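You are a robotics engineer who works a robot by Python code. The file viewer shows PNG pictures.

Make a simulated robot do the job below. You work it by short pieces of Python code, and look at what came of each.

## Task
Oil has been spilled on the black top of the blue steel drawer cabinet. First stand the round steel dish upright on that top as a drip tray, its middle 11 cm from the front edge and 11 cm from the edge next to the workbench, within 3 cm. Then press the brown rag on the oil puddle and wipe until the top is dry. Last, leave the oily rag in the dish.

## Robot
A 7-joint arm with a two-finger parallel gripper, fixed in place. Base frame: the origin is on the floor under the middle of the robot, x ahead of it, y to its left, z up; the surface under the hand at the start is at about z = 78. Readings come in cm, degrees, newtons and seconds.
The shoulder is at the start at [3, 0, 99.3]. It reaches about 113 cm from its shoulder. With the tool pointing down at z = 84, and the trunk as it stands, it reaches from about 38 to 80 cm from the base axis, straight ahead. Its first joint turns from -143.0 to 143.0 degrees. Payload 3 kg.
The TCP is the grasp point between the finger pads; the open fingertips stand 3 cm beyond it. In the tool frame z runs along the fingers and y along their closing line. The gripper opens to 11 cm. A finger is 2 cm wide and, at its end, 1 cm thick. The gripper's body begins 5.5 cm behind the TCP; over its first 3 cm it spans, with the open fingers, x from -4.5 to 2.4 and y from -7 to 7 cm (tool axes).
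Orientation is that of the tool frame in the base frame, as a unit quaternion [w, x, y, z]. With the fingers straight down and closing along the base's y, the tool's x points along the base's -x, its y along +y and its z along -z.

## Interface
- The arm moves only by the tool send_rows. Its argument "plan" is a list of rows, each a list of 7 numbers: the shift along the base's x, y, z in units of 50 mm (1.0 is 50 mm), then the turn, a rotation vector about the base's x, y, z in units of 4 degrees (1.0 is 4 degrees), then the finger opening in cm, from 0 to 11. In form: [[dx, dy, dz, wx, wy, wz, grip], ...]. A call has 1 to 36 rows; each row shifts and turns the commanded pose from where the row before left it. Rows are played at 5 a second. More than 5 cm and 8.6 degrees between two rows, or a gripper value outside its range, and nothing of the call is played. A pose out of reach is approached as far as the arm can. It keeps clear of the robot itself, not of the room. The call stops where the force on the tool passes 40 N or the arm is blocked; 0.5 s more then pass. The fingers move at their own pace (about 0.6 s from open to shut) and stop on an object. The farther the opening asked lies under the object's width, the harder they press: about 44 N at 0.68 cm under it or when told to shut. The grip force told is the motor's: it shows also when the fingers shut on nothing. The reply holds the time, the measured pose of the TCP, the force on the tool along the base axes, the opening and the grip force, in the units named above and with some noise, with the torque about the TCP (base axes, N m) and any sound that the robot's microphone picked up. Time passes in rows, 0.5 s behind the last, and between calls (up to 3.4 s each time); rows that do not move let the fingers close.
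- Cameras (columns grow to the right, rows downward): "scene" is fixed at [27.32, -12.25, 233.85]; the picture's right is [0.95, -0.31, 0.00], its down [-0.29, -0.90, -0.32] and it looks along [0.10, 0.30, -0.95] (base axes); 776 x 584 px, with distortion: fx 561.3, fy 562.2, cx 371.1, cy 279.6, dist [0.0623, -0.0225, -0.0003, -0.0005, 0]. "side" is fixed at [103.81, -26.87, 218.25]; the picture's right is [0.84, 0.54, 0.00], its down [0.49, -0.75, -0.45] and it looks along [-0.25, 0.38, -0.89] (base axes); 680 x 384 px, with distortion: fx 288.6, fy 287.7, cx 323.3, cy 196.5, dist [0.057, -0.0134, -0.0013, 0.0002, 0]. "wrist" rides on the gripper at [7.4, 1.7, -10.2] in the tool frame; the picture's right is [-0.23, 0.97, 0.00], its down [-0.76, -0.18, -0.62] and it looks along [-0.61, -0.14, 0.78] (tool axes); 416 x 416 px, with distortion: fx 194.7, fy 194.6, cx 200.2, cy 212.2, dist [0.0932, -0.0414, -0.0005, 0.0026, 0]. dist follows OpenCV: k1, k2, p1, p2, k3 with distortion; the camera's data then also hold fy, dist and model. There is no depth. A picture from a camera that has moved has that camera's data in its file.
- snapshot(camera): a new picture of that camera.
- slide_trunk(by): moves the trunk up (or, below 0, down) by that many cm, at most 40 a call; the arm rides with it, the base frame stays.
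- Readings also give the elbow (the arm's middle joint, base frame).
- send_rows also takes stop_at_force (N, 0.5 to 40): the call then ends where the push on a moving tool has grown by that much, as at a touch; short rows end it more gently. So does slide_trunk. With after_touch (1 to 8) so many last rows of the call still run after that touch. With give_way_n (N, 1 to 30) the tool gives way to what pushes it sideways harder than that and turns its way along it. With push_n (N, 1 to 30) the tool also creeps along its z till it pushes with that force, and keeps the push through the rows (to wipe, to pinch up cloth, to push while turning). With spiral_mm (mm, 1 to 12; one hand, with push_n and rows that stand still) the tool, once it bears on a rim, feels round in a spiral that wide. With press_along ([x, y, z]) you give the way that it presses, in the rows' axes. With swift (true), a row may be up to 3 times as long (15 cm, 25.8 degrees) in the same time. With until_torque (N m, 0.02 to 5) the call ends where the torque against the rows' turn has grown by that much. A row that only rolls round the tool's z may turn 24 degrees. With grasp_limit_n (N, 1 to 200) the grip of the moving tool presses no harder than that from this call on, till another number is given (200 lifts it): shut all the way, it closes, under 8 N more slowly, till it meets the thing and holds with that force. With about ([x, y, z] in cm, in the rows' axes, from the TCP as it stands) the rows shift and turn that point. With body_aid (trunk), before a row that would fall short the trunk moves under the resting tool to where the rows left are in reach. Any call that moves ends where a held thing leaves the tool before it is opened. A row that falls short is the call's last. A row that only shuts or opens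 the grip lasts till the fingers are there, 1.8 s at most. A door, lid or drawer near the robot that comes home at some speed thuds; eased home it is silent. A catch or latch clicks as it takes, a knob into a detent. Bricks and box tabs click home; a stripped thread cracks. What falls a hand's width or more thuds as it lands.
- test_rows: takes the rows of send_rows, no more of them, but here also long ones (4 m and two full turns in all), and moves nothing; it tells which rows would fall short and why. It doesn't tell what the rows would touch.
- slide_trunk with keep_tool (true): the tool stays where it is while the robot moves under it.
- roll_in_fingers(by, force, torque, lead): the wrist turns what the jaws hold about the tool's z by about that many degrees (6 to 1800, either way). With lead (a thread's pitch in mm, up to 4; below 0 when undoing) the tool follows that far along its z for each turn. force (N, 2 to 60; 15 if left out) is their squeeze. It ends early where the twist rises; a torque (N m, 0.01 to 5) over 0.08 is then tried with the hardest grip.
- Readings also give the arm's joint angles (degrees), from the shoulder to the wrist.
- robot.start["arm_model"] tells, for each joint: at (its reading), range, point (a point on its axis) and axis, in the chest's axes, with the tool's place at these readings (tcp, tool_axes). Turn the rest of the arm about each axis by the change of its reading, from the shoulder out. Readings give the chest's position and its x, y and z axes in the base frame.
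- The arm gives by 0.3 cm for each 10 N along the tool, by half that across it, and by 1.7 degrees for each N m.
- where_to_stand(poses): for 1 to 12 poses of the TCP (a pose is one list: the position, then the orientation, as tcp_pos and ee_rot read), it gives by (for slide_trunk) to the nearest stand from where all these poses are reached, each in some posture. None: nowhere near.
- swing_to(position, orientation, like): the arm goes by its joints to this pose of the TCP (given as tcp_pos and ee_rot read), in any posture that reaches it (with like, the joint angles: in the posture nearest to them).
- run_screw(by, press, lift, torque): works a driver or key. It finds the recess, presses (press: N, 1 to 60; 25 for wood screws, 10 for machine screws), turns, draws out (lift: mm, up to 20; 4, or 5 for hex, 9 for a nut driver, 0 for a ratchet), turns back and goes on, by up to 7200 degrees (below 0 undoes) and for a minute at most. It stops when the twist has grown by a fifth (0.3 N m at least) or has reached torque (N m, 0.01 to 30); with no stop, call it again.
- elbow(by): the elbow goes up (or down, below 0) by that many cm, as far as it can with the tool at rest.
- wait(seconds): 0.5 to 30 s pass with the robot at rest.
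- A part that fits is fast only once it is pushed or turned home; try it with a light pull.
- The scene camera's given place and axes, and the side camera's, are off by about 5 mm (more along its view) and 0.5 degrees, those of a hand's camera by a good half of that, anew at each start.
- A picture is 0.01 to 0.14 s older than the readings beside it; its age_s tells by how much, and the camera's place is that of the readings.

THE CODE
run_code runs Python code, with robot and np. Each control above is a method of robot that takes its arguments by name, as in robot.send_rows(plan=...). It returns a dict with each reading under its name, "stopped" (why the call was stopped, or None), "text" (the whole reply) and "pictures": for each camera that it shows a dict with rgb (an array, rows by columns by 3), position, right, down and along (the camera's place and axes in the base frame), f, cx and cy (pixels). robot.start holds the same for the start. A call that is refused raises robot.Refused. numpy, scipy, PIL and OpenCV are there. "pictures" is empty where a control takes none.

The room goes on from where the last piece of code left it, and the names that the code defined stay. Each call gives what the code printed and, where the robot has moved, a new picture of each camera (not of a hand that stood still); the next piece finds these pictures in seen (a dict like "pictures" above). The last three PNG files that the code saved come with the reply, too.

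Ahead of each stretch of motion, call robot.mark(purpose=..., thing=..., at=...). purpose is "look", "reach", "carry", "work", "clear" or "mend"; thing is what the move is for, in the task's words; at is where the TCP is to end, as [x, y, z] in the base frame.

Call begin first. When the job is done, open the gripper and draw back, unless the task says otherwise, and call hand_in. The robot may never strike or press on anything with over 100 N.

Request:
begin()

```text
The code runs in /workdir/runs/start0.
time: 0.0
tcp_pos: [32.75, 35.6, 121.98]
ee_rot: [0.0, 0.0, 1.0, 0.0]
contact_force: [0.8, 0.3, 0.1]
wrist_torque: [0.01, 0.02, -0.01]
grip_width: 11.01
finger_force: 0.0
joint angles: [-44.7, 4.5, -4.5, 21.3, 8.9, 27.1, 45.5]
elbow: [16.91, 19.77, 154.3]
trunk travel left (down, up): [-37.1, 11.9]
chest position: [0.05, 0.0, 107.74]
chest axes: [[1.0, 0.0004, -0.0003], [-0.0004, 1.0, 0.0], [0.0003, 0.0, 1.0]]
at 0 s; pictures: scene, wrist, side
```

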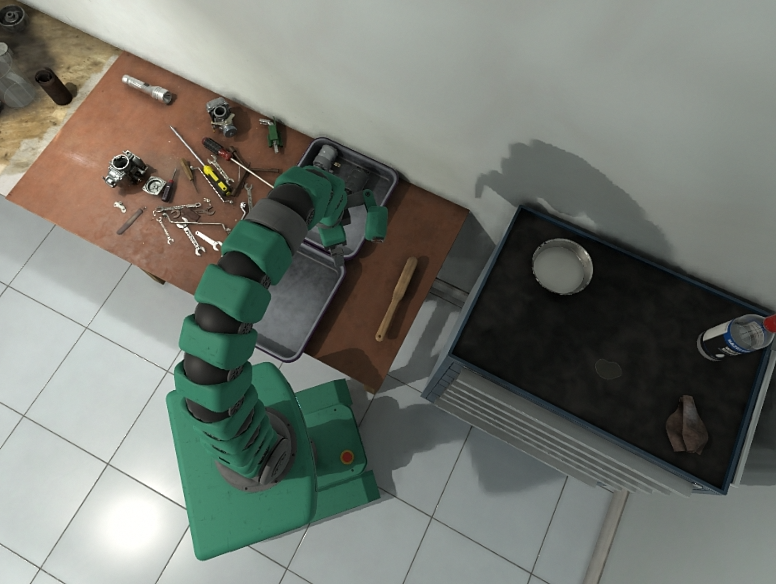

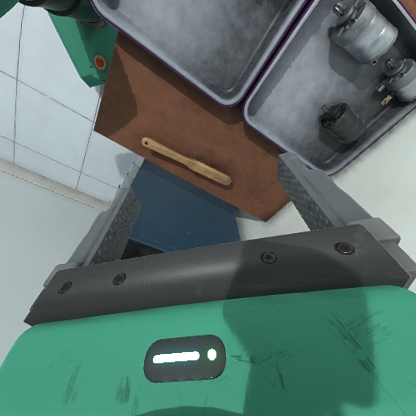

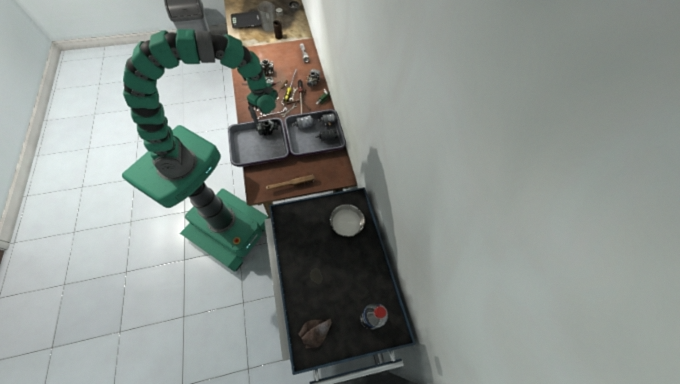

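```python
import cv2, numpy as np
from PIL import Image
S=robot.start
print(S.keys())
print(S['arm_model'])
P=S['pictures']
for k,v in P.items():
    print(k,{a:b for a,b in v.items() if a!='rgb'})
def crop(img,x0,y0,x1,y1,s,name,gamma=1.0):
    c=img[y0:y1,x0:x1]
    c=cv2.resize(c,None,fx=s,fy=s,interpolation=cv2.INTER_CUBIC)
    c=(255*(np.clip(c,0,255)/255.)**gamma).astype(np.uint8)
    Image.fromarray(c).save(name)
def avg(cam,n=8):
    ims=[];p=None
    for i in range(n):
        r=robot.snapshot(camera=cam); p=r['pictures'][cam]; ims.append(p['rgb'].astype(np.float32))
    p=dict(p); p['rgb']=np.mean(ims,0); return p
sc0=avg('scene'); sd0=avg('side')
crop(sc0['rgb'],410,180,776,510,3,'a.png',0.6)
crop(sd0['rgb'],250,170,440,384,5,'b.png',0.6)
```

```text
dict_keys(['stopped', 'text', 'time', 'tcp_pos', 'ee_rot', 'contact_force', 'wrist_torque', 'grip_width', 'finger_force', 'joint angles', 'elbow', 'trunk travel left (down, up)', 'chest position', 'chest axes', 'pictures', 'arm_model'])
{'at': [-44.74, 4.5, -4.55, 21.3, 8.94, 27.07, 45.5], 'range': [[-141.0, 141.0], [-24.0, 37.0], [-36.0, 36.0], [-17.0, 37.0], [-164.0, 164.0], [-39.0, 39.0], [-172.0, 172.0]], 'point': [[2.97, 0.0, -8.35], [4.16, 1.19, 14.43], [6.14, 3.95, 28.41], [16.95, 19.65, 46.62], [21.93, 24.72, 45.53], [32.7, 35.67, 33.94], [32.7, 35.67, 27.94]], 'axis': [[0.0003, 0.0, -1.0], [-2.1118, 2.1308, -0.0006], [1.3814, 1.3689, -0.4668], [-2.885, 2.7014, -0.6158], [0.6926, 0.705, -0.1524], [-2.1401, 2.1024, -0.0011], [0.0005, 0.0, -1.0]], 'slides': [False, False, False, False, False, False, False], 'tcp': [32.7, 35.67, 14.44], 'tool_axes': [[-1.0, -0.0002, -0.0005], [-0.0002, 1.0, 0.0], [0.0005, 0.0, -1.0]]}
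scene {'position': array([ 27.32, -12.25, 233.85]), 'right': array([ 0.9513, -0.3083,  0.    ]), 'down': array([-0.2922, -0.9017, -0.3186]), 'along': array([ 0.0982,  0.3031, -0.9479]), 'f': 561.3, 'cx': 371.1, 'cy': 279.6, 'fy': 562.2, 'dist': array([ 0.0623, -0.0225, -0.0003, -0.0005,  0.    ]), 'model': 'radial', 'age_s': 0.096}
wrist {'position': array([ 25.58,  37.49, 132.09]), 'right': array([0.227 , 0.9739, 0.0011]), 'down': array([ 0.7619, -0.1783,  0.6226]), 'along': array([ 0.6066, -0.1404, -0.7825]), 'f': 194.7, 'cx': 200.2, 'cy': 212.2, 'fy': 194.6, 'dist': array([ 0.0932, -0.0414, -0.0005,  0.0026,  0.    ]), 'model': 'radial', 'age_s': 0.118}
side {'position': array([103.81, -26.87, 218.25]), 'right': array([0.8386, 0.5447, 0.    ]), 'down': array([ 0.4857, -0.7477, -0.4528]), 'along': array([-0.2467,  0.3798, -0.8916]), 'f': 288.6, 'cx': 323.3, 'cy': 196.5, 'fy': 287.7, 'dist': array([ 0.057 , -0.0134, -0.0013,  0.0002,  0.    ]), 'model': 'radial', 'age_s': 0.109}
at 0 s; pictures: a.png, b.png
```

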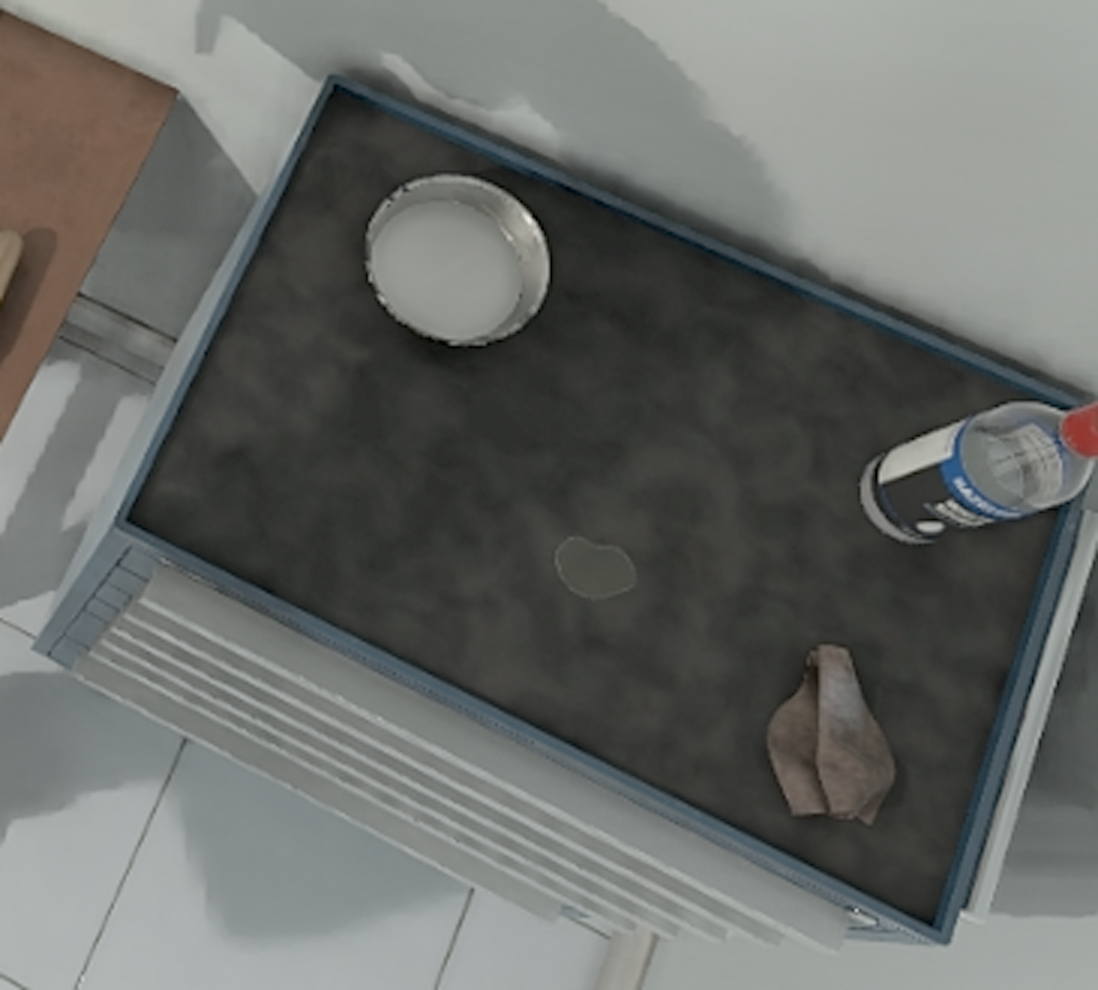

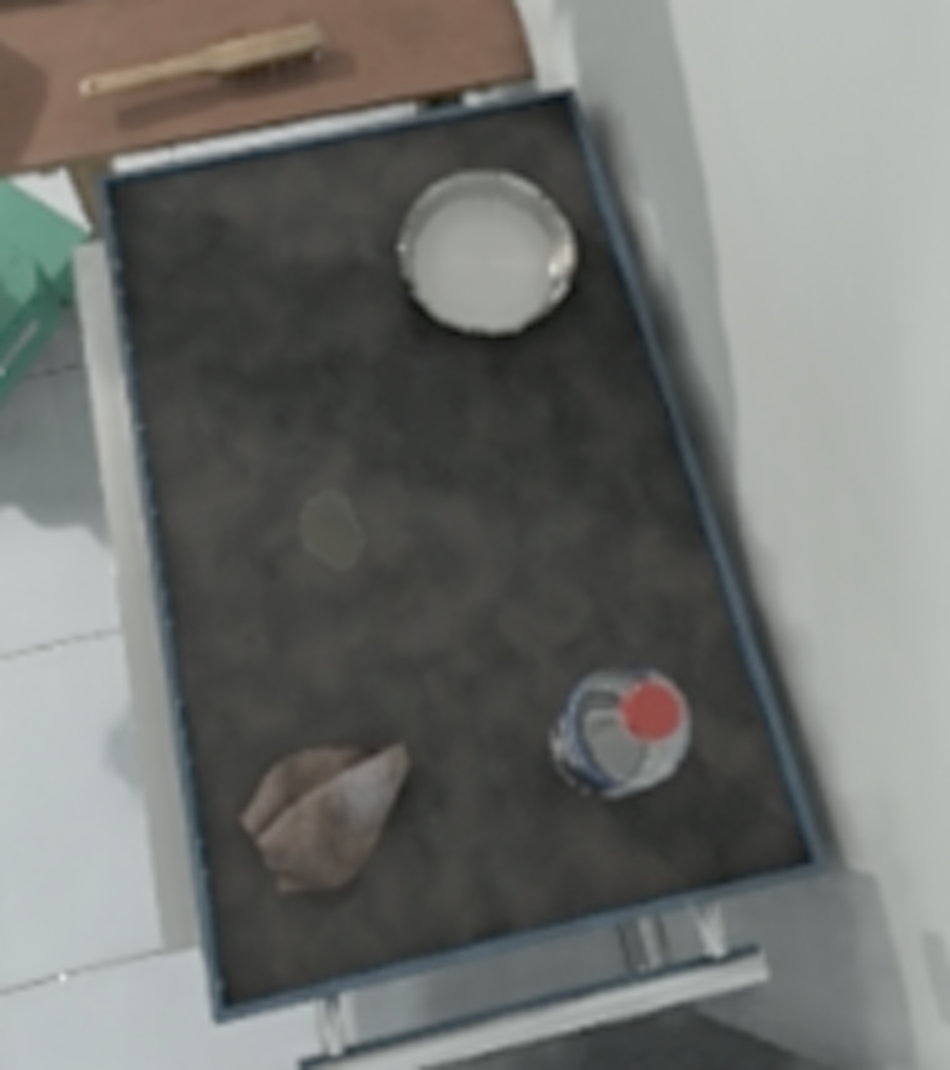

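```python
np.set_printoptions(precision=2,suppress=True)
def KM(p): return np.array([[p['f'],0,p['cx']],[0,p['fy'],p['cy']],[0,0,1.]])
def RM(p): return np.array([p['right'],p['down'],p['along']])
def ray(p,uv):
    n=cv2.undistortPointsIter(np.array([[uv]],float),KM(p),np.array(p['dist']),None,None,(3,100,1e-9))[0,0]
    d=RM(p).T@np.array([n[0],n[1],1]); return np.array(p['position'],float),d/np.linalg.norm(d)
def onz(p,uv,z):
    o,d=ray(p,uv); return o+d*(z-o[2])/d[2]
def proj(p,X):
    X=np.atleast_2d(np.array(X,float)); c=(X-p['position'])@RM(p).T
    return cv2.projectPoints(c,np.zeros(3),np.zeros(3),KM(p),np.array(p['dist']))[0][:,0]
def tri(*obs):
    A=np.zeros((3,3));b=np.zeros(3);rs=[]
    for p,uv in obs:
        o,d=ray(p,uv);M=np.eye(3)-np.outer(d,d);A+=M;b+=M@o;rs.append((o,M))
    X=np.linalg.solve(A,b); return X,[round(float(np.linalg.norm(M@(X-o))),2) for o,M in rs]
ca=lambda u,v:(410+(u+.5)/3-.5,180+(v+.5)/3-.5)
cb=lambda u,v:(250+(u+.5)/5-.5,170+(v+.5)/5-.5)
pts={'BL':((331,76),(573,90)),'FL':((117,523),(103,180)),'FR':((947,942),(218,1020)),'pud':((595,568),(332,530)),'dish':((458,260),(487,252)),'ragtip':((830,646),(408,755)),'ragc1':((793,815),(243,820)),'ragc2':((872,824),(280,890)),'cap':((1088,430),(652,710))}
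T={}
for k,(a,b) in pts.items():
    T[k],e=tri((sc0,ca(*a)),(sd0,cb(*b))); print(k,T[k],e)
crop(sc0['rgb'],520,225,610,310,10,'a.png',0.8)
crop(sc0['rgb'],650,385,730,465,11,'b.png',0.6)
crop(sd0['rgb'],285,305,345,360,15,'c.png',0.6)
```

```text
BL [ 84.57  37.95 100.01] [0.14, 0.14]
FL [53.23  6.87 99.3 ] [0.11, 0.11]
FR [ 99.84 -40.08  99.48] [0.11, 0.11]
pud [88.01 -7.91 99.06] [0.05, 0.05]
dish [ 86.68  18.26 103.09] [0.06, 0.06]
ragtip [102.04 -18.72  99.8 ] [0.0, 0.0]
ragc1 [ 94.06 -29.09  98.51] [0.09, 0.09]
ragc2 [ 98.98 -31.3   99.14] [0.09, 0.09]
cap [113.72  -9.77 120.48] [0.18, 0.18]
at 0 s; pictures: a.png, b.png, c.png
```

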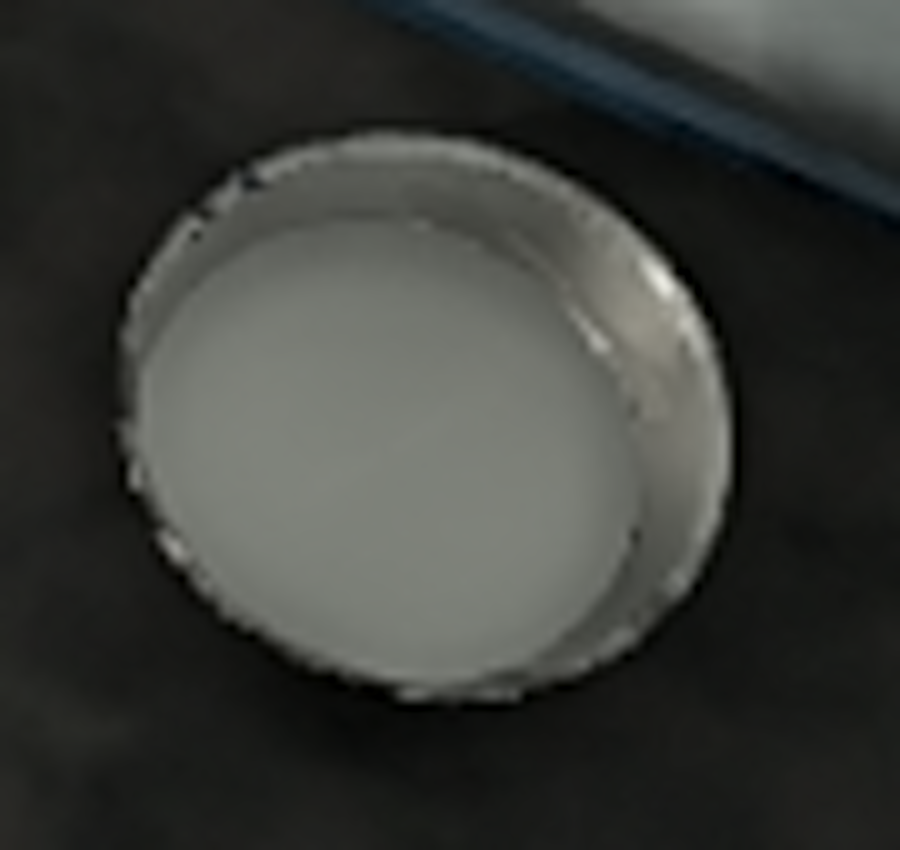

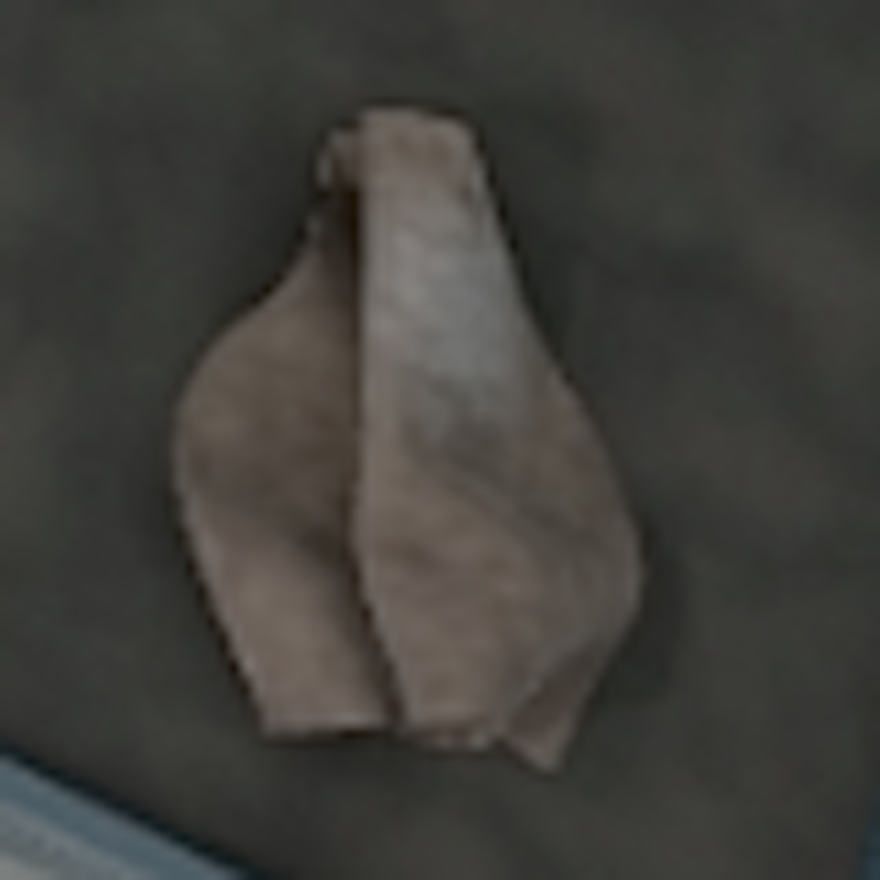

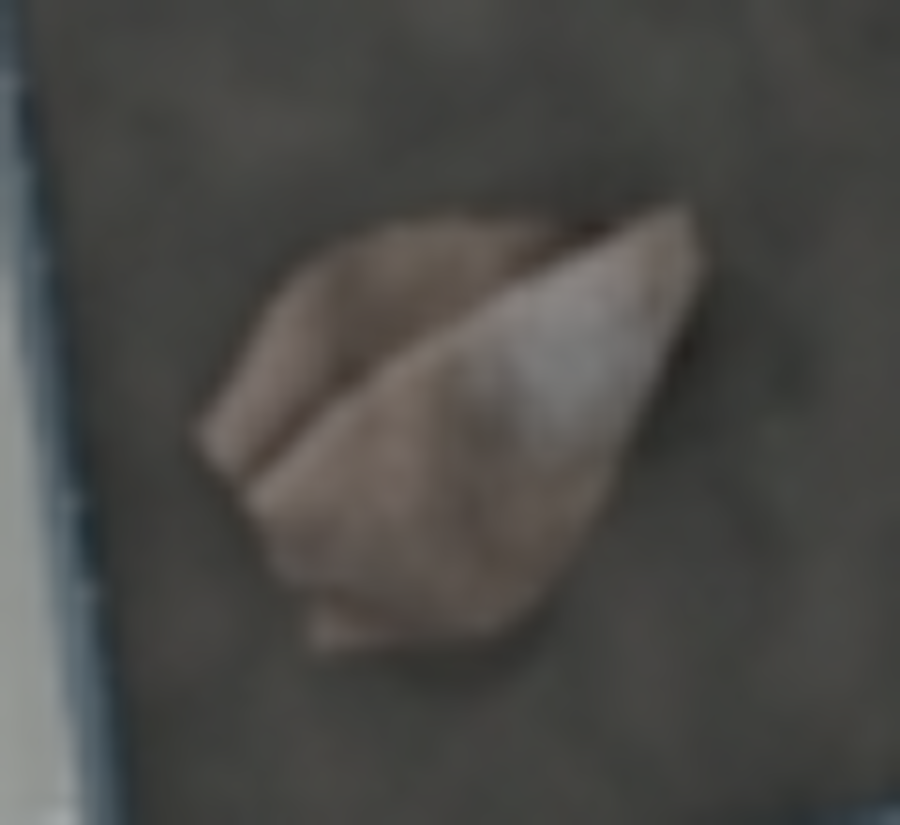

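```python
from scipy.spatial.transform import Rotation as Rot
from scipy.optimize import least_squares
def circ(pts):
    pts=np.array(pts)[:,:2]; A=np.c_[2*pts,np.ones(len(pts))]; s=np.linalg.lstsq(A,(pts**2).sum(1),rcond=None)[0]
    r=np.sqrt(s[2]+s[0]**2+s[1]**2); return s[:2],round(r,2),round(np.std(np.linalg.norm(pts-s[:2],axis=1)),3)
cd=lambda u,v:(520+(u+.5)/10-.5,225+(v+.5)/10-.5)
rim=[(400,130),(500,147),(600,197),(680,280),(725,380),(730,470),(690,590),(620,655),(520,698),(420,700),(300,662),(200,592),(150,520),(120,430),(125,320),(175,230),(280,155)]
bot=[(370,215),(470,240),(560,305),(620,400),(640,490),(610,590),(530,665),(440,682),(270,240),(190,300),(145,380)]
for z in (102,103,104): print(z,circ([onz(sc0,cd(*q),z) for q in rim]))
print(circ([onz(sc0,cd(*q),99.2) for q in bot]))
def ortho(p,x0,x1,y0,y1,z,s=10,gamma=.6,grid=5):
    xs=np.arange(x0,x1,1/s); ys=np.arange(y1,y0,-1/s); X,Y=np.meshgrid(xs,ys)
    W=np.c_[X.ravel(),Y.ravel(),np.full(X.size,z)]
    c=(W-p['position'])@RM(p).T; xn=c[:,0]/c[:,2]; yn=c[:,1]/c[:,2]; r2=xn*xn+yn*yn; k1,k2,p1,p2,k3=p['dist']
    g=1+k1*r2+k2*r2*r2
    u=p['f']*(xn*g+2*p1*xn*yn+p2*(r2+2*xn*xn))+p['cx']; v=p['fy']*(yn*g+p1*(r2+2*yn*yn)+2*p2*xn*yn)+p['cy']
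    bad=(c[:,2]<=0)|(r2>2.6); u[bad]=-10
    im=cv2.remap(np.array(p['rgb'],np.float32),u.reshape(X.shape).astype(np.float32),v.reshape(X.shape).astype(np.float32),cv2.INTER_CUBIC)
    im=(255*(np.clip(im,0,255)/255)**gamma).astype(np.uint8).copy()
    if grid:
        for x in range(int(np.ceil(x0/grid))*grid,int(x1),grid):
            cv2.putText(im,str(x),(int((x-x0)*s),10),0,.35,(255,255,0))
            for y in range(int(np.ceil(y0/grid))*grid,int(y1),grid):
                cv2.circle(im,(int((x-x0)*s),int((y1-y)*s)),1,(255,255,0),-1)
                cv2.putText(im,str(y),(0,int((y1-y)*s)),0,.35,(255,255,0))
    return im
Image.fromarray(ortho(sc0,45,135,-45,45,99)).save('a.png')
Image.fromarray(ortho(sd0,45,135,-45,45,99)).save('b.png')
crop(sd0['rgb'],320,195,375,245,16,'c.png',0.8)
def q_of(R):
    x,y,z,w=Rot.from_matrix(R).as_quat(); return [float(w),float(x),float(y),float(z)]
def R_of(q): return Rot.from_quat([q[1],q[2],q[3],q[0]]).as_matrix()
R0=np.diag([-1.,1,-1])
def Rz(a): return Rot.from_euler('z',a,degrees=True).as_matrix()
def ori(yaw,tilt=0,az=0):
    # tool z leans outwards toward azimuth az
    ax=np.array([np.sin(np.radians(az)),-np.cos(np.radians(az)),0])
    return Rot.from_rotvec(ax*np.radians(tilt)).as_matrix()@Rz(yaw)@R0
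for name,pos in [('dishnear',[80,17,103]),('dishside',[86,11,103]),('place',[62,7,103]),('pud',[88,-8,102]),('pud+',[92,-8,102]),('rag',[99,-24,102]),('raghi',[99,-24,112])]:
    az=np.degrees(np.arctan2(pos[1],pos[0]-3))
    for t in (0,10,20,30):
        r=robot.where_to_stand(poses=[pos+q_of(ori(0,t,az))]); print(name,t,r['text'][:200].replace('\n',' '))
```

```text
102 (array([87.17, 18.75]), np.float64(7.53), np.float64(0.041))
103 (array([86.72, 18.51]), np.float64(7.47), np.float64(0.04))
104 (array([86.26, 18.28]), np.float64(7.41), np.float64(0.04))
(array([87.18, 18.72]), np.float64(6.23), np.float64(0.096))
dishnear 0 by: None
dishnear 10 by: 10.0
dishnear 20 by: 0.0
dishnear 30 by: 0.0
dishside 0 by: None
dishside 10 by: None
dishside 20 by: 10.0
dishside 30 by: 10.0
place 0 by: 0.0
place 10 by: 0.0
place 20 by: 0.0
place 30 by: 0.0
pud 0 by: None
pud 10 by: None
pud 20 by: 10.0
pud 30 by: 10.0
pud+ 0 by: None
pud+ 10 by: None
pud+ 20 by: None
pud+ 30 by: None
rag 0 by: None
rag 10 by: None
rag 20 by: None
rag 30 by: None
raghi 0 by: None
raghi 10 by: None
raghi 20 by: None
raghi 30 by: None
at 0 s; pictures: scene, wrist, side, a.png, b.png, c.png
```

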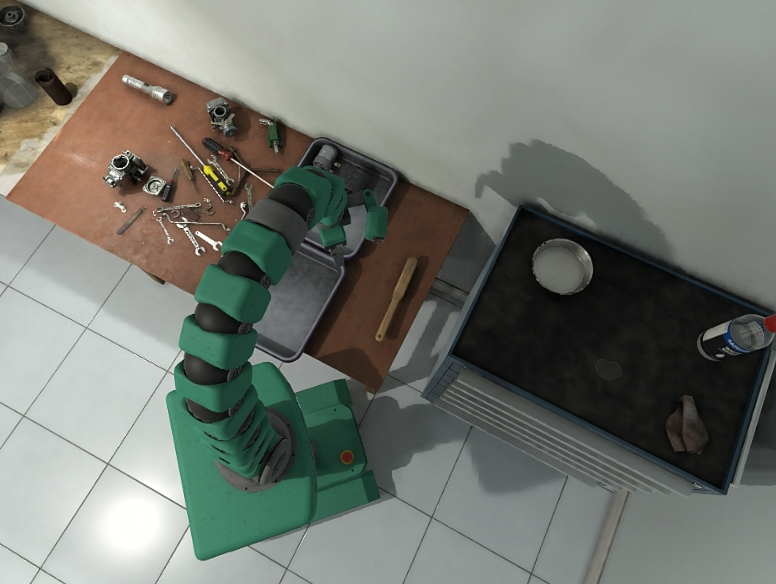

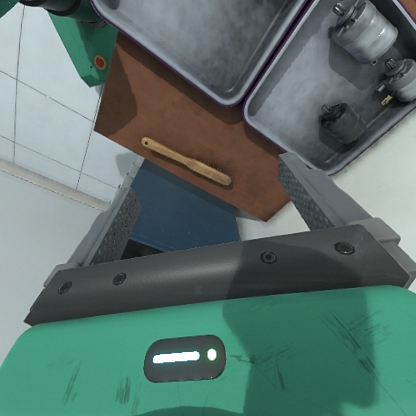

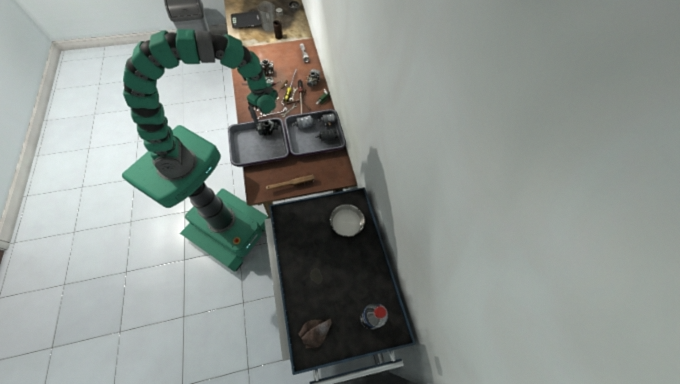

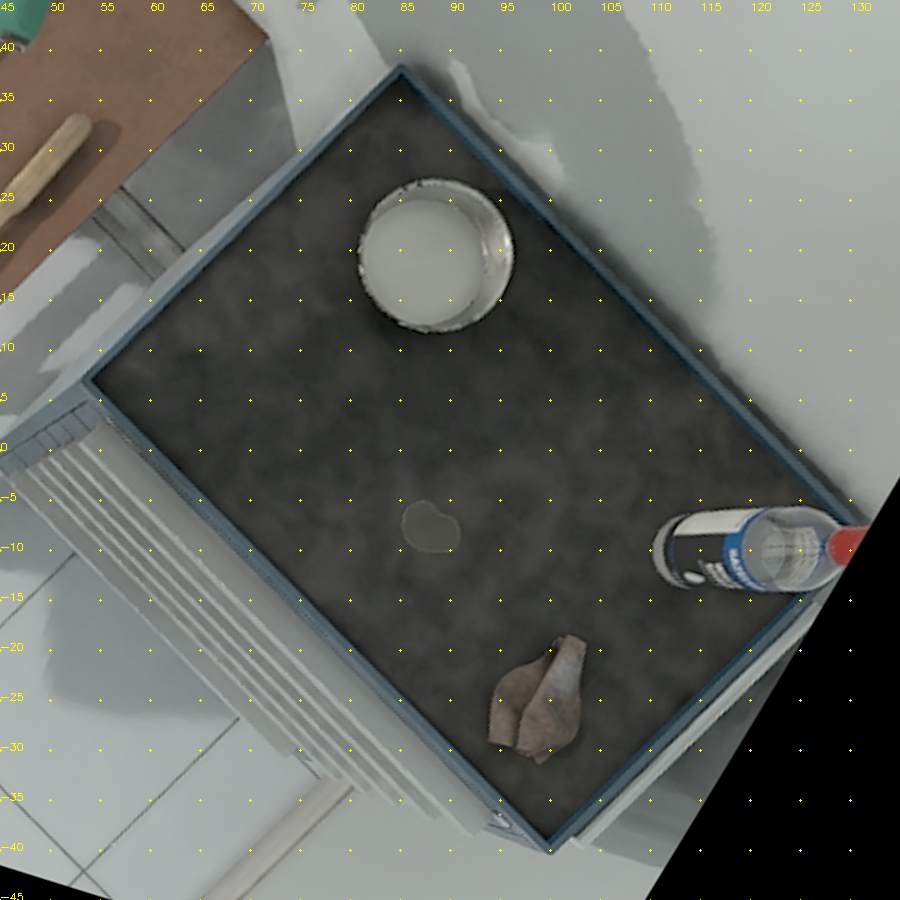

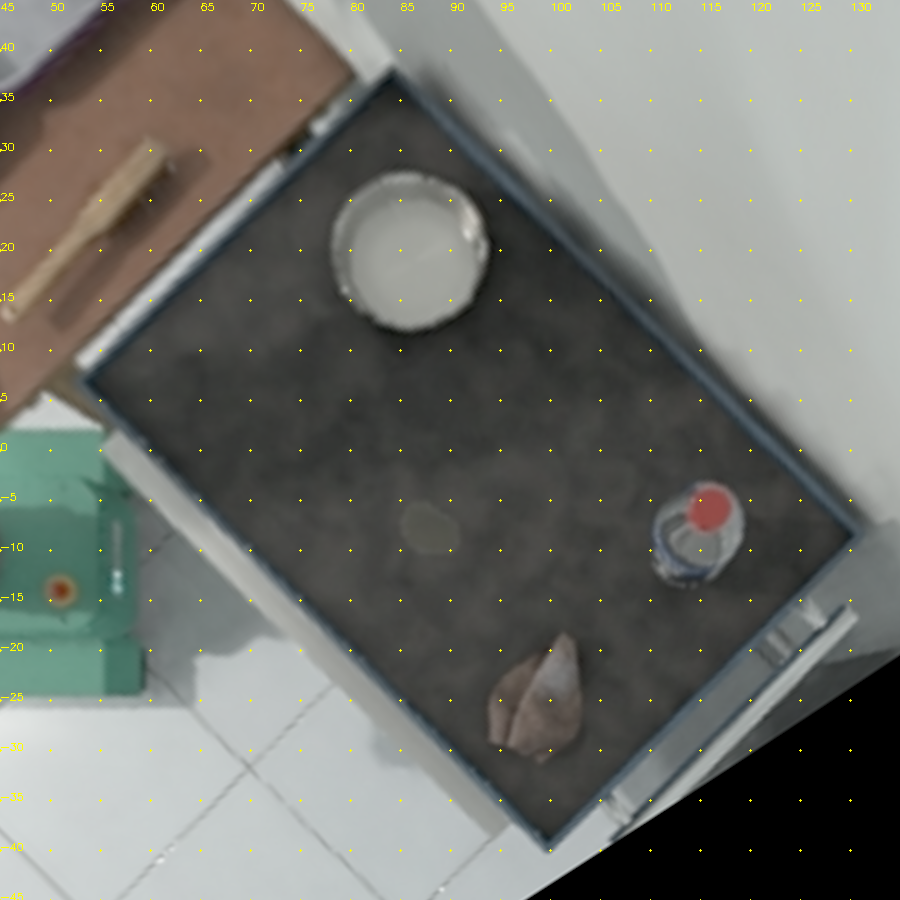

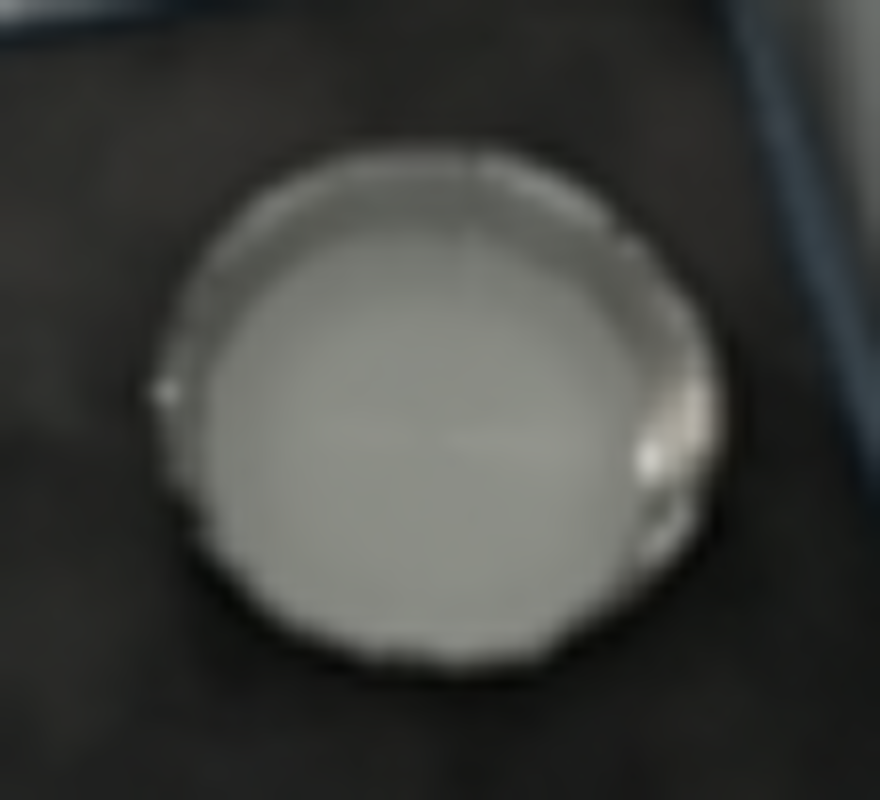

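```python
import time
t0=time.time()
for name,pos in [('rag',[98,-25,101]),('ragnear',[96,-25,101]),('raghi',[94,-24,108])]:
    az=np.degrees(np.arctan2(pos[1],pos[0]-3))
    for t in (30,35,40,45,50,55,60,70):
        r=robot.where_to_stand(poses=[pos+q_of(ori(0,t,az))]); print(name,t,r['text'][:200].replace('\n',' '))
print(time.time()-t0)
def longrow(p0,Ra,p1,Rb,g=11):
    return [list(map(float,np.r_[(np.array(p1)-p0)/5,Rot.from_matrix(Rb@Ra.T).as_rotvec(degrees=True)/4,g]))]
p0=np.array(S['tcp_pos'])
r=robot.test_rows(plan=longrow(p0,R0,[98,-25,101],ori(0,45,-15)));print(r)
r=robot.test_rows(plan=longrow(p0,R0,[80,17,103],ori(-78,15,12)));print(r)
```

```text
rag 30 by: None
rag 35 by: None
rag 40 by: None
rag 45 by: None
rag 50 by: None
rag 55 by: None
rag 60 by: None
rag 70 by: 0.0
ragnear 30 by: None
ragnear 35 by: None
ragnear 40 by: None
ragnear 45 by: None
ragnear 50 by: None
ragnear 55 by: 0.0
ragnear 60 by: 10.0
ragnear 70 by: 0.0
raghi 30 by: None
raghi 35 by: None
raghi 40 by: None
raghi 45 by: 10.0
raghi 50 by: 10.0
raghi 55 by: 10.0
raghi 60 by: 10.0
raghi 70 by: 10.0
2.7171154022216797
{'stopped': None, 'text': "would fall short: row 1 (row 1: the arm can't take that pose from this posture; short by 6.7 cm and 3.0 degrees; no clear posture reaches the last pose from here; it does with the tool turned by [-2.0, -29.0, 5.0] degrees about the base axes; with body_aid the robot looks for a place from which the rows are in reach)", 'would fall short': "row 1 (row 1: the arm can't take that pose from this posture; short by 6.7 cm and 3.0 degrees; no clear posture reaches the last pose from here; it does with the tool turned by [-2.0, -29.0, 5.0] degrees about the base axes; with body_aid the robot looks for a place from which the rows are in reach)", 'pictures':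 {}}
{'stopped': None, 'text': 'every row is in reach', 'every row is in reach': '', 'pictures': {}}
at 0 s; pictures: scene, wrist, side
```

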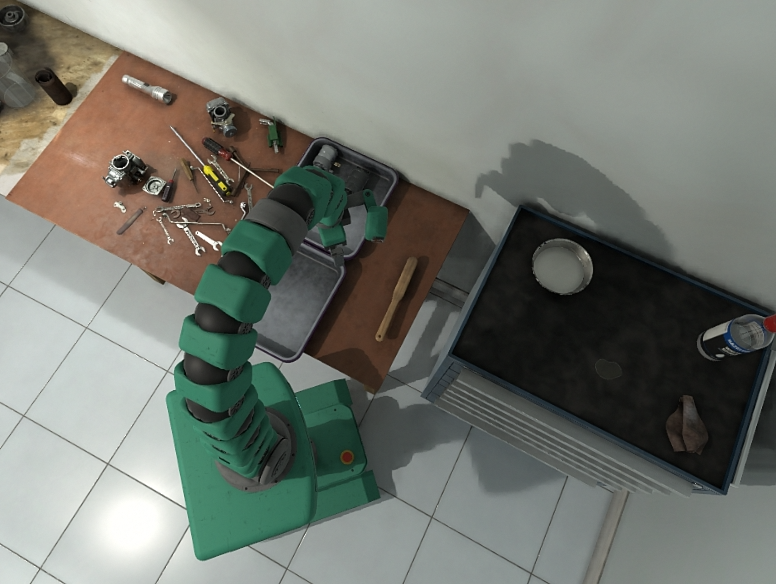

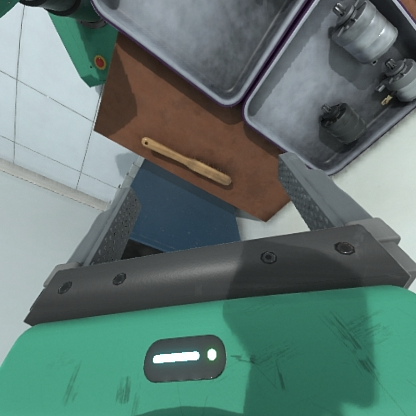

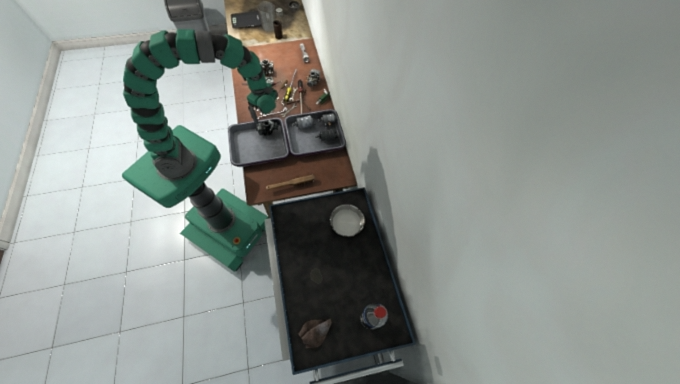

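```python
def Rx(a): return Rot.from_euler('x',a,degrees=True).as_matrix()
def Ry(a): return Rot.from_euler('y',a,degrees=True).as_matrix()
def fk(q,cz=107.74,pts=False):
    R=Rz(-q[0]); p=np.array([3.02,0,cz+0.14]); out=[p.copy()]
    A,B,C,D=Ry(q[1]),Rx(q[2]),Ry(q[3]),Ry(q[5])
    for M,L in [(A,7.2)]*3+[(B,7.2)]*2+[(C,7.2)]*4+[(Rz(q[4]),6.32),(D,7.2),(D,7.2),(D,6),(Rz(q[6]),13.5)]:
        R=R@M; p=p+R[:,2]*L; out.append(p.copy())
    return (p,R,np.array(out)) if pts else (p,R)
print(fk(S['arm_model']['at'],pts=True))
rng=np.array(S['arm_model']['range'])
from scipy.optimize import minimize
def maxr(tilt,z,cz):
    best=None
    for x0 in ([25,5,10],[35,-5,20],[15,10,20]):
        f=lambda x:fk([0,x[0],0,x[1],0,x[2],0],cz)[0]
        r=minimize(lambda x:-f(x)[0],x0,bounds=[rng[1],rng[3],rng[5]],constraints=[{'type':'eq','fun':lambda x:[f(x)[2]-z,3*x[0]+4*x[1]+3*x[2]-(180-tilt)]}],method='SLSQP')
        if r.success and (best is None or r.fun<best.fun): best=r
    return round(-best.fun,1),best.x.round(0)
for dz in (-10,0,5,11.5):
    print(dz,[(t,)+maxr(t,101.5,107.74+dz) for t in (0,15,30,40,45,50,55,60)])
crop(sc0['rgb'],260,150,410,280,6,'a.png',0.7)
crop(sd0['rgb'],215,35,305,135,9,'b.png',0.7)
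```

```text
(array([ 32.78,  35.69, 122.19]), array([[-1., -0.,  0.],
       [-0.,  1.,  0.],
       [-0.,  0., -1.]]), array([[  3.02,   0.  , 107.88],
       [  3.42,   0.4 , 115.06],
       [  4.22,   1.19, 122.17],
       [  5.42,   2.37, 129.17],
       [  6.2 ,   3.96, 136.15],
       [  6.58,   5.94, 143.06],
       [  8.74,   9.57, 148.89],
       [ 12.38,  14.36, 152.84],
       [ 17.01,  19.65, 154.38],
       [ 22.  ,  24.73, 153.28],
       [ 26.38,  29.19, 152.32],
       [ 30.47,  33.35, 148.1 ],
       [ 32.77,  35.69, 141.69],
       [ 32.77,  35.69, 135.69],
       [ 32.78,  35.69, 122.19]]))
-10 [(0, np.float64(76.4), array([25., -3., 39.])), (15, np.float64(83.3), array([27., -5., 35.])), (30, np.float64(89.8), array([28., -5., 29.])), (40, np.float64(93.7), array([29., -5., 24.])), (45, np.float64(95.6), array([29., -4., 22.])), (50, np.float64(97.2), array([29., -4., 20.])), (55, np.float64(98.7), array([30., -4., 17.])), (60, np.float64(100.1), array([30., -4., 15.]))]
0 [(0, np.float64(79.1), array([30., -6., 38.])), (15, np.float64(85.6), array([30., -5., 32.])), (30, np.float64(91.7), array([31., -5., 26.])), (40, np.float64(95.3), array([31., -5., 21.])), (45, np.float64(96.9), array([32., -4., 19.])), (50, np.float64(98.4), array([32., -4., 17.])), (55, np.float64(99.7), array([33., -4., 14.])), (60, np.float64(100.8), array([33., -4., 12.]))]
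5 [(0, np.float64(79.9), array([31., -6., 37.])), (15, np.float64(86.2), array([31., -5., 31.])), (30, np.float64(92.1), array([32., -5., 24.])), (40, np.float64(95.6), array([33., -4., 20.])), (45, np.float64(97.1), array([33., -4., 18.])), (50, np.float64(98.4), array([33., -4., 15.])), (55, np.float64(99.6), array([34., -4., 13.])), (60, np.float64(100.6), array([34., -4., 11.]))]
11.5 [(0, np.float64(80.3), array([33., -6., 35.])), (15, np.float64(86.5), array([33., -5., 29.])), (30, np.float64(92.2), array([34., -5., 22.])), (40, np.float64(95.4), array([35., -4., 18.])), (45, np.float64(96.8), array([35., -4., 16.])), (50, np.float64(98.0), array([35., -4., 13.])), (55, np.float64(99.1), array([36., -4., 11.])), (60, np.float64(99.9), array([36., -4.,  9.]))]
at 0 s; pictures: a.png, b.png
```

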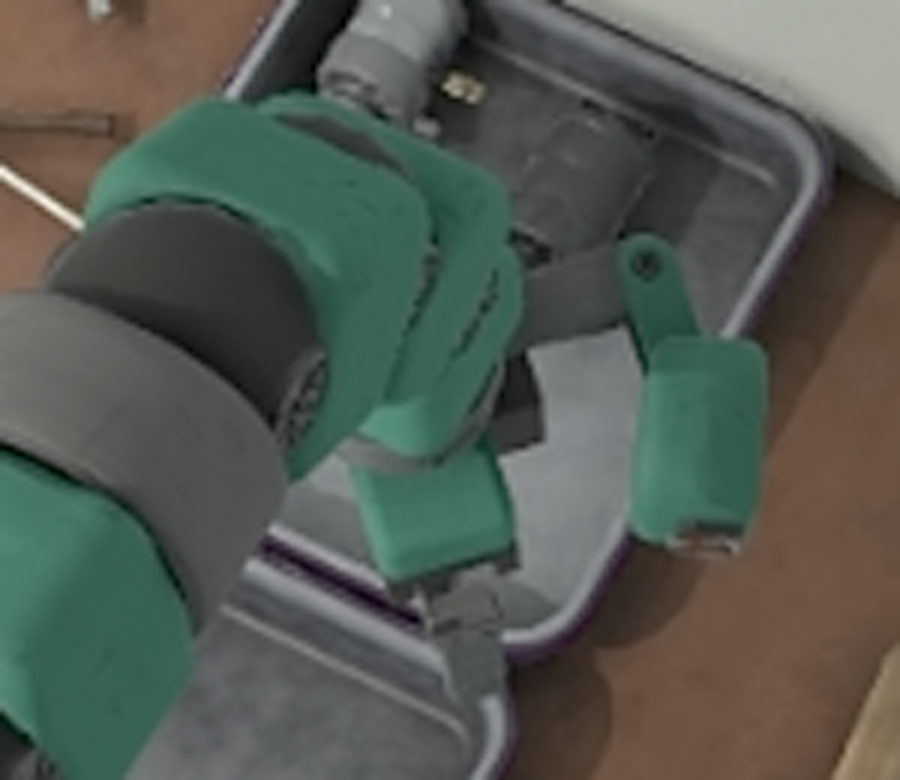

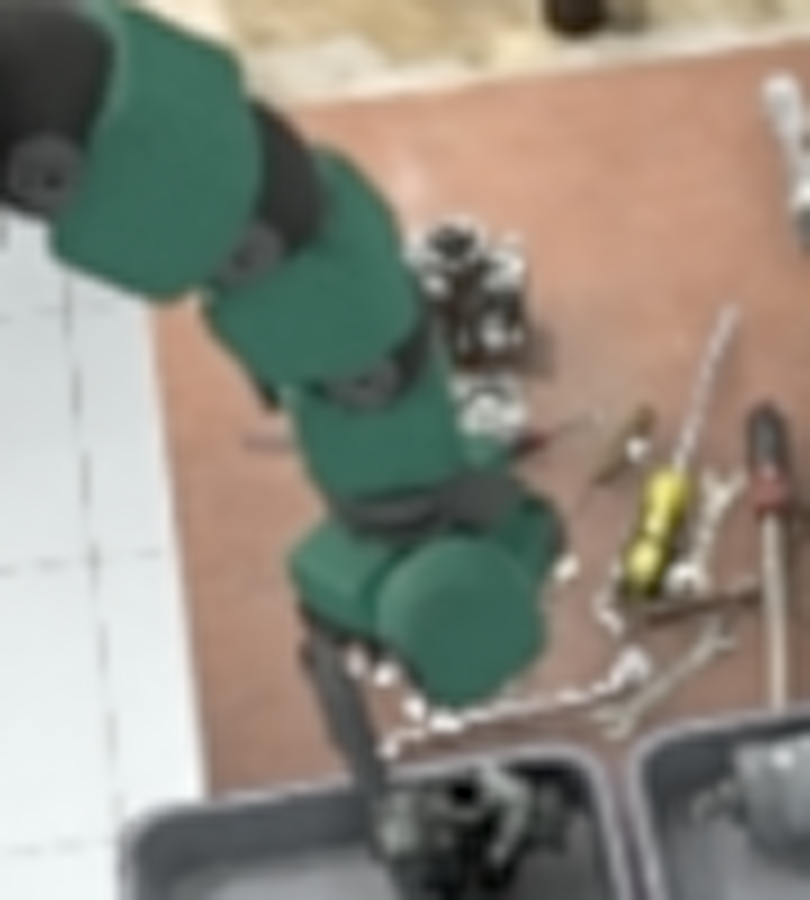

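```python
c1=lambda u,v:(260+(u+.5)/6-.5,150+(v+.5)/6-.5)
c2=lambda u,v:(215+(u+.5)/9-.5,35+(v+.5)/9-.5)
for a,b in [((700,440),(462,620)),((480,695),(380,810))]:
    X,e=tri((sc0,c1(*a)),(sd0,c2(*b))); print(X,e,R0.T@(X-p0))
def overlay(p,box,s,name,pts,gamma=.7):
    x0,y0,x1,y1=box
    c=cv2.resize(np.array(p['rgb'],np.float32)[y0:y1,x0:x1],None,fx=s,fy=s,interpolation=cv2.INTER_CUBIC)
    c=(255*(np.clip(c,0,255)/255.)**gamma).astype(np.uint8).copy()
    for k,X in pts:
        u,v=proj(p,X)[0]; u=int((u-x0+.5)*s); v=int((v-y0+.5)*s)
        cv2.circle(c,(u,v),2,(255,0,0),-1); cv2.putText(c,k,(u+4,v),0,.5,(255,255,0))
    Image.fromarray(c).save(name)
tp=lambda v:p0+R0@np.array(v)
pp=[('tcp',p0),('cam',tp([7.4,1.7,-10.2])),('f',tp([0,-5.5,3])),('f',tp([0,5.5,3])),('b',tp([-4.5,-7,-5.5])),('b',tp([2.4,-7,-5.5])),('b',tp([-4.5,7,-5.5])),('j7',tp([0,0,-13.5])),('o',tp([-10,0,-8]))]
overlay(sc0,(260,150,410,280),6,'a.png',pp); overlay(sd0,(215,35,305,135),9,'b.png',pp)
crop(P['wrist']['rgb'],0,0,416,416,2,'c.png',.8)
```

```text
[ 41.76  29.16 136.69] [0.08, 0.08] [ -9.01  -6.44 -14.71]
[ 33.54  28.86 120.35] [0.32, 0.32] [-0.79 -6.74  1.63]
at 0 s; pictures: a.png, b.png, c.png
```

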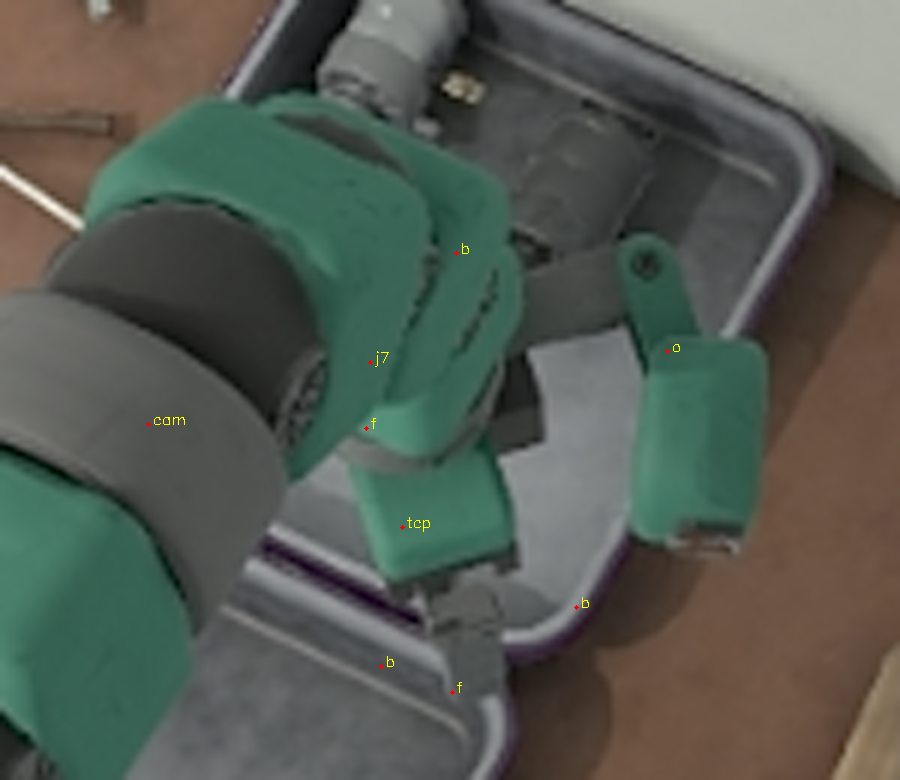

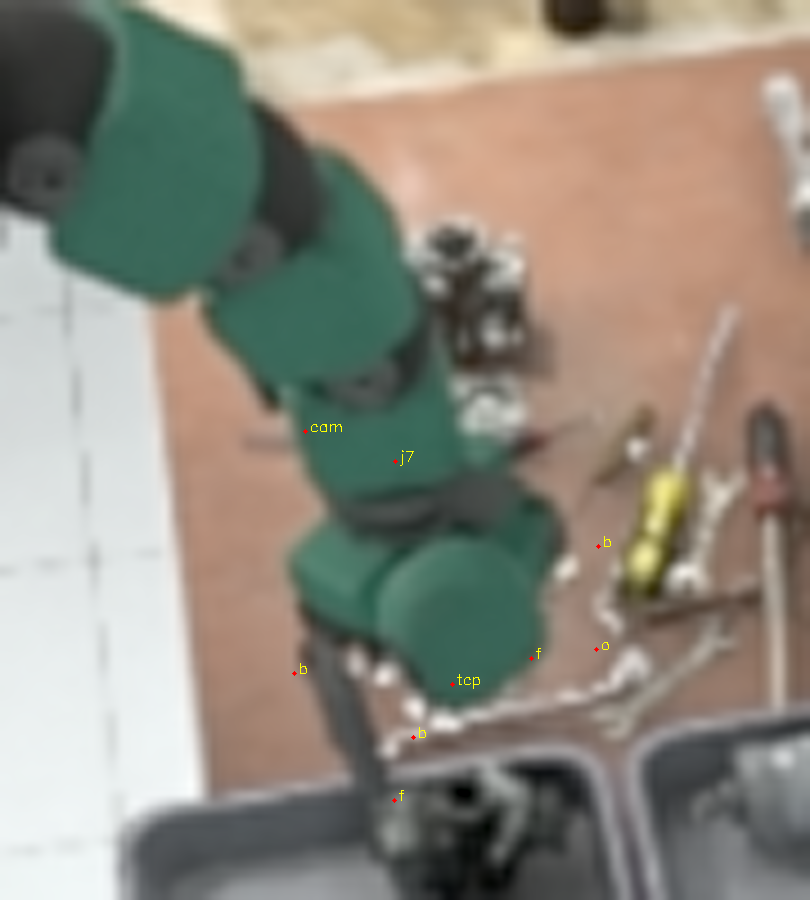

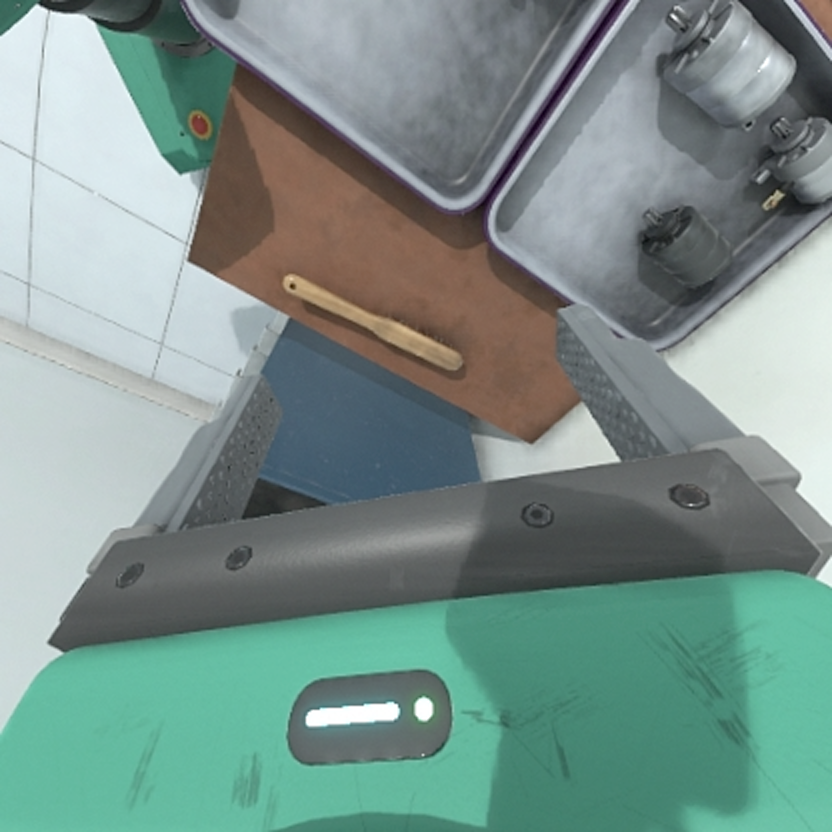

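```python
from scipy.spatial.transform import Slerp
last=S
def cur(): return np.array(last['tcp_pos'],float),R_of(last['ee_rot'])
def show(r):
    print(r['text'])
def send(rows,**k):
    global last
    last=robot.send_rows(plan=[list(map(float,r)) for r in rows],**k); show(last); return last
def bez(C,t):
    C=[np.array(c,float) for c in C]
    while len(C)>1: C=[(1-t)*a+t*b for a,b in zip(C[:-1],C[1:])]
    return C[0]
def prof(n,ramp=.3):
    t=(np.arange(n)+.5)/n; v=np.minimum(1,np.minimum(t,1-t)/ramp); v=np.sin(v*np.pi/2)
    return np.r_[0,np.cumsum(v)/v.sum()]
def torows(Ps,Rs,Gs):
    return [list(map(float,np.r_[(Ps[i+1]-Ps[i])/5,Rot.from_matrix(Rs[i+1]@Rs[i].T).as_rotvec(degrees=True)/4,Gs[i+1]])) for i in range(len(Ps)-1)]
def path(C,Ra,Rb,g0,g1,step=4.0,astep=7.0,rwin=(0,1),gwin=(0,1),nmin=3,full=False):
    ts=np.linspace(0,1,200); B=np.array([bez(C,t) for t in ts]); L=np.r_[0,np.cumsum(np.linalg.norm(np.diff(B,axis=0),axis=1))]
    sl=Slerp([0,1],Rot.from_matrix([Ra,Rb])); w=lambda s,W:np.clip((s-W[0])/(W[1]-W[0]),0,1)
    for n in range(nmin,80):
        s=prof(n); Ps=[bez(C,np.interp(x*L[-1],L,ts)) for x in s]; Rs=sl(w(s,rwin)).as_matrix(); Gs=g0+(g1-g0)*w(s,gwin)
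        rows=torows(Ps,Rs,Gs); a=np.array(rows)
        if np.linalg.norm(a[:,:3],axis=1).max()*5<=step and np.linalg.norm(a[:,3:6],axis=1).max()*4<=astep: break
    return (rows,Ps,Rs) if full else rows
dc=np.array([86.7,18.4]); azd=np.degrees(np.arctan2(dc[1],dc[0]-3)); ur=np.array([np.cos(np.radians(azd)),np.sin(np.radians(azd)),0])
Rd=ori(azd-90,14,azd)
G=np.r_[dc,103.1]-7.25*ur
pre=G-8*Rd[:,2]
p,R=cur()
rows=path([p,[60,22,122],pre-6*Rd[:,2],pre],R,Rd,11,4.5,rwin=(0,.92),gwin=(.2,.8))
print(len(rows),G,pre,robot.test_rows(plan=rows+longrow(pre,Rd,G,Rd,4.5))['text'])
robot.mark(purpose='reach',thing='round steel dish',at=list(map(float,G)))
send(rows)
wr1=avg('wrist',4); sc1=avg('scene',4); sd1=avg('side',4)
crop(wr1['rgb'],0,0,416,416,2.5,'a.png',.8)
crop(sc1['rgb'],430,160,640,340,5,'b.png',.7)
crop(sd1['rgb'],270,130,400,250,8,'c.png',.7)
```

```text
17 [ 79.62  16.84 103.1 ] [ 77.73  16.43 110.86] every row is in reach
time: 4.5
tcp_pos: [77.74, 16.59, 110.84]
ee_rot: [0.074, 0.622, 0.774, 0.093]
contact_force: [0.4, -0.4, 0.1]
wrist_torque: [-0.01, -0.03, -0.03]
grip_width: 4.49
finger_force: 0.0
joint angles: [-10.7, 20.6, -1.1, 5.5, 1.1, 27.5, 90.4]
elbow: [48.79, 9.78, 136.58]
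joints allow a turn about the tool's z of: [90.0, -270.0]
trunk travel left (down, up): [-37.1, 11.9]
chest position: [0.12, -0.03, 107.73]
chest axes: [[1.0, 0.0002, -0.0008], [-0.0002, 1.0, 0.0], [0.0008, 0.0, 1.0]]
at 5 s; pictures: scene, wrist, side, a.png, b.png, c.png
```

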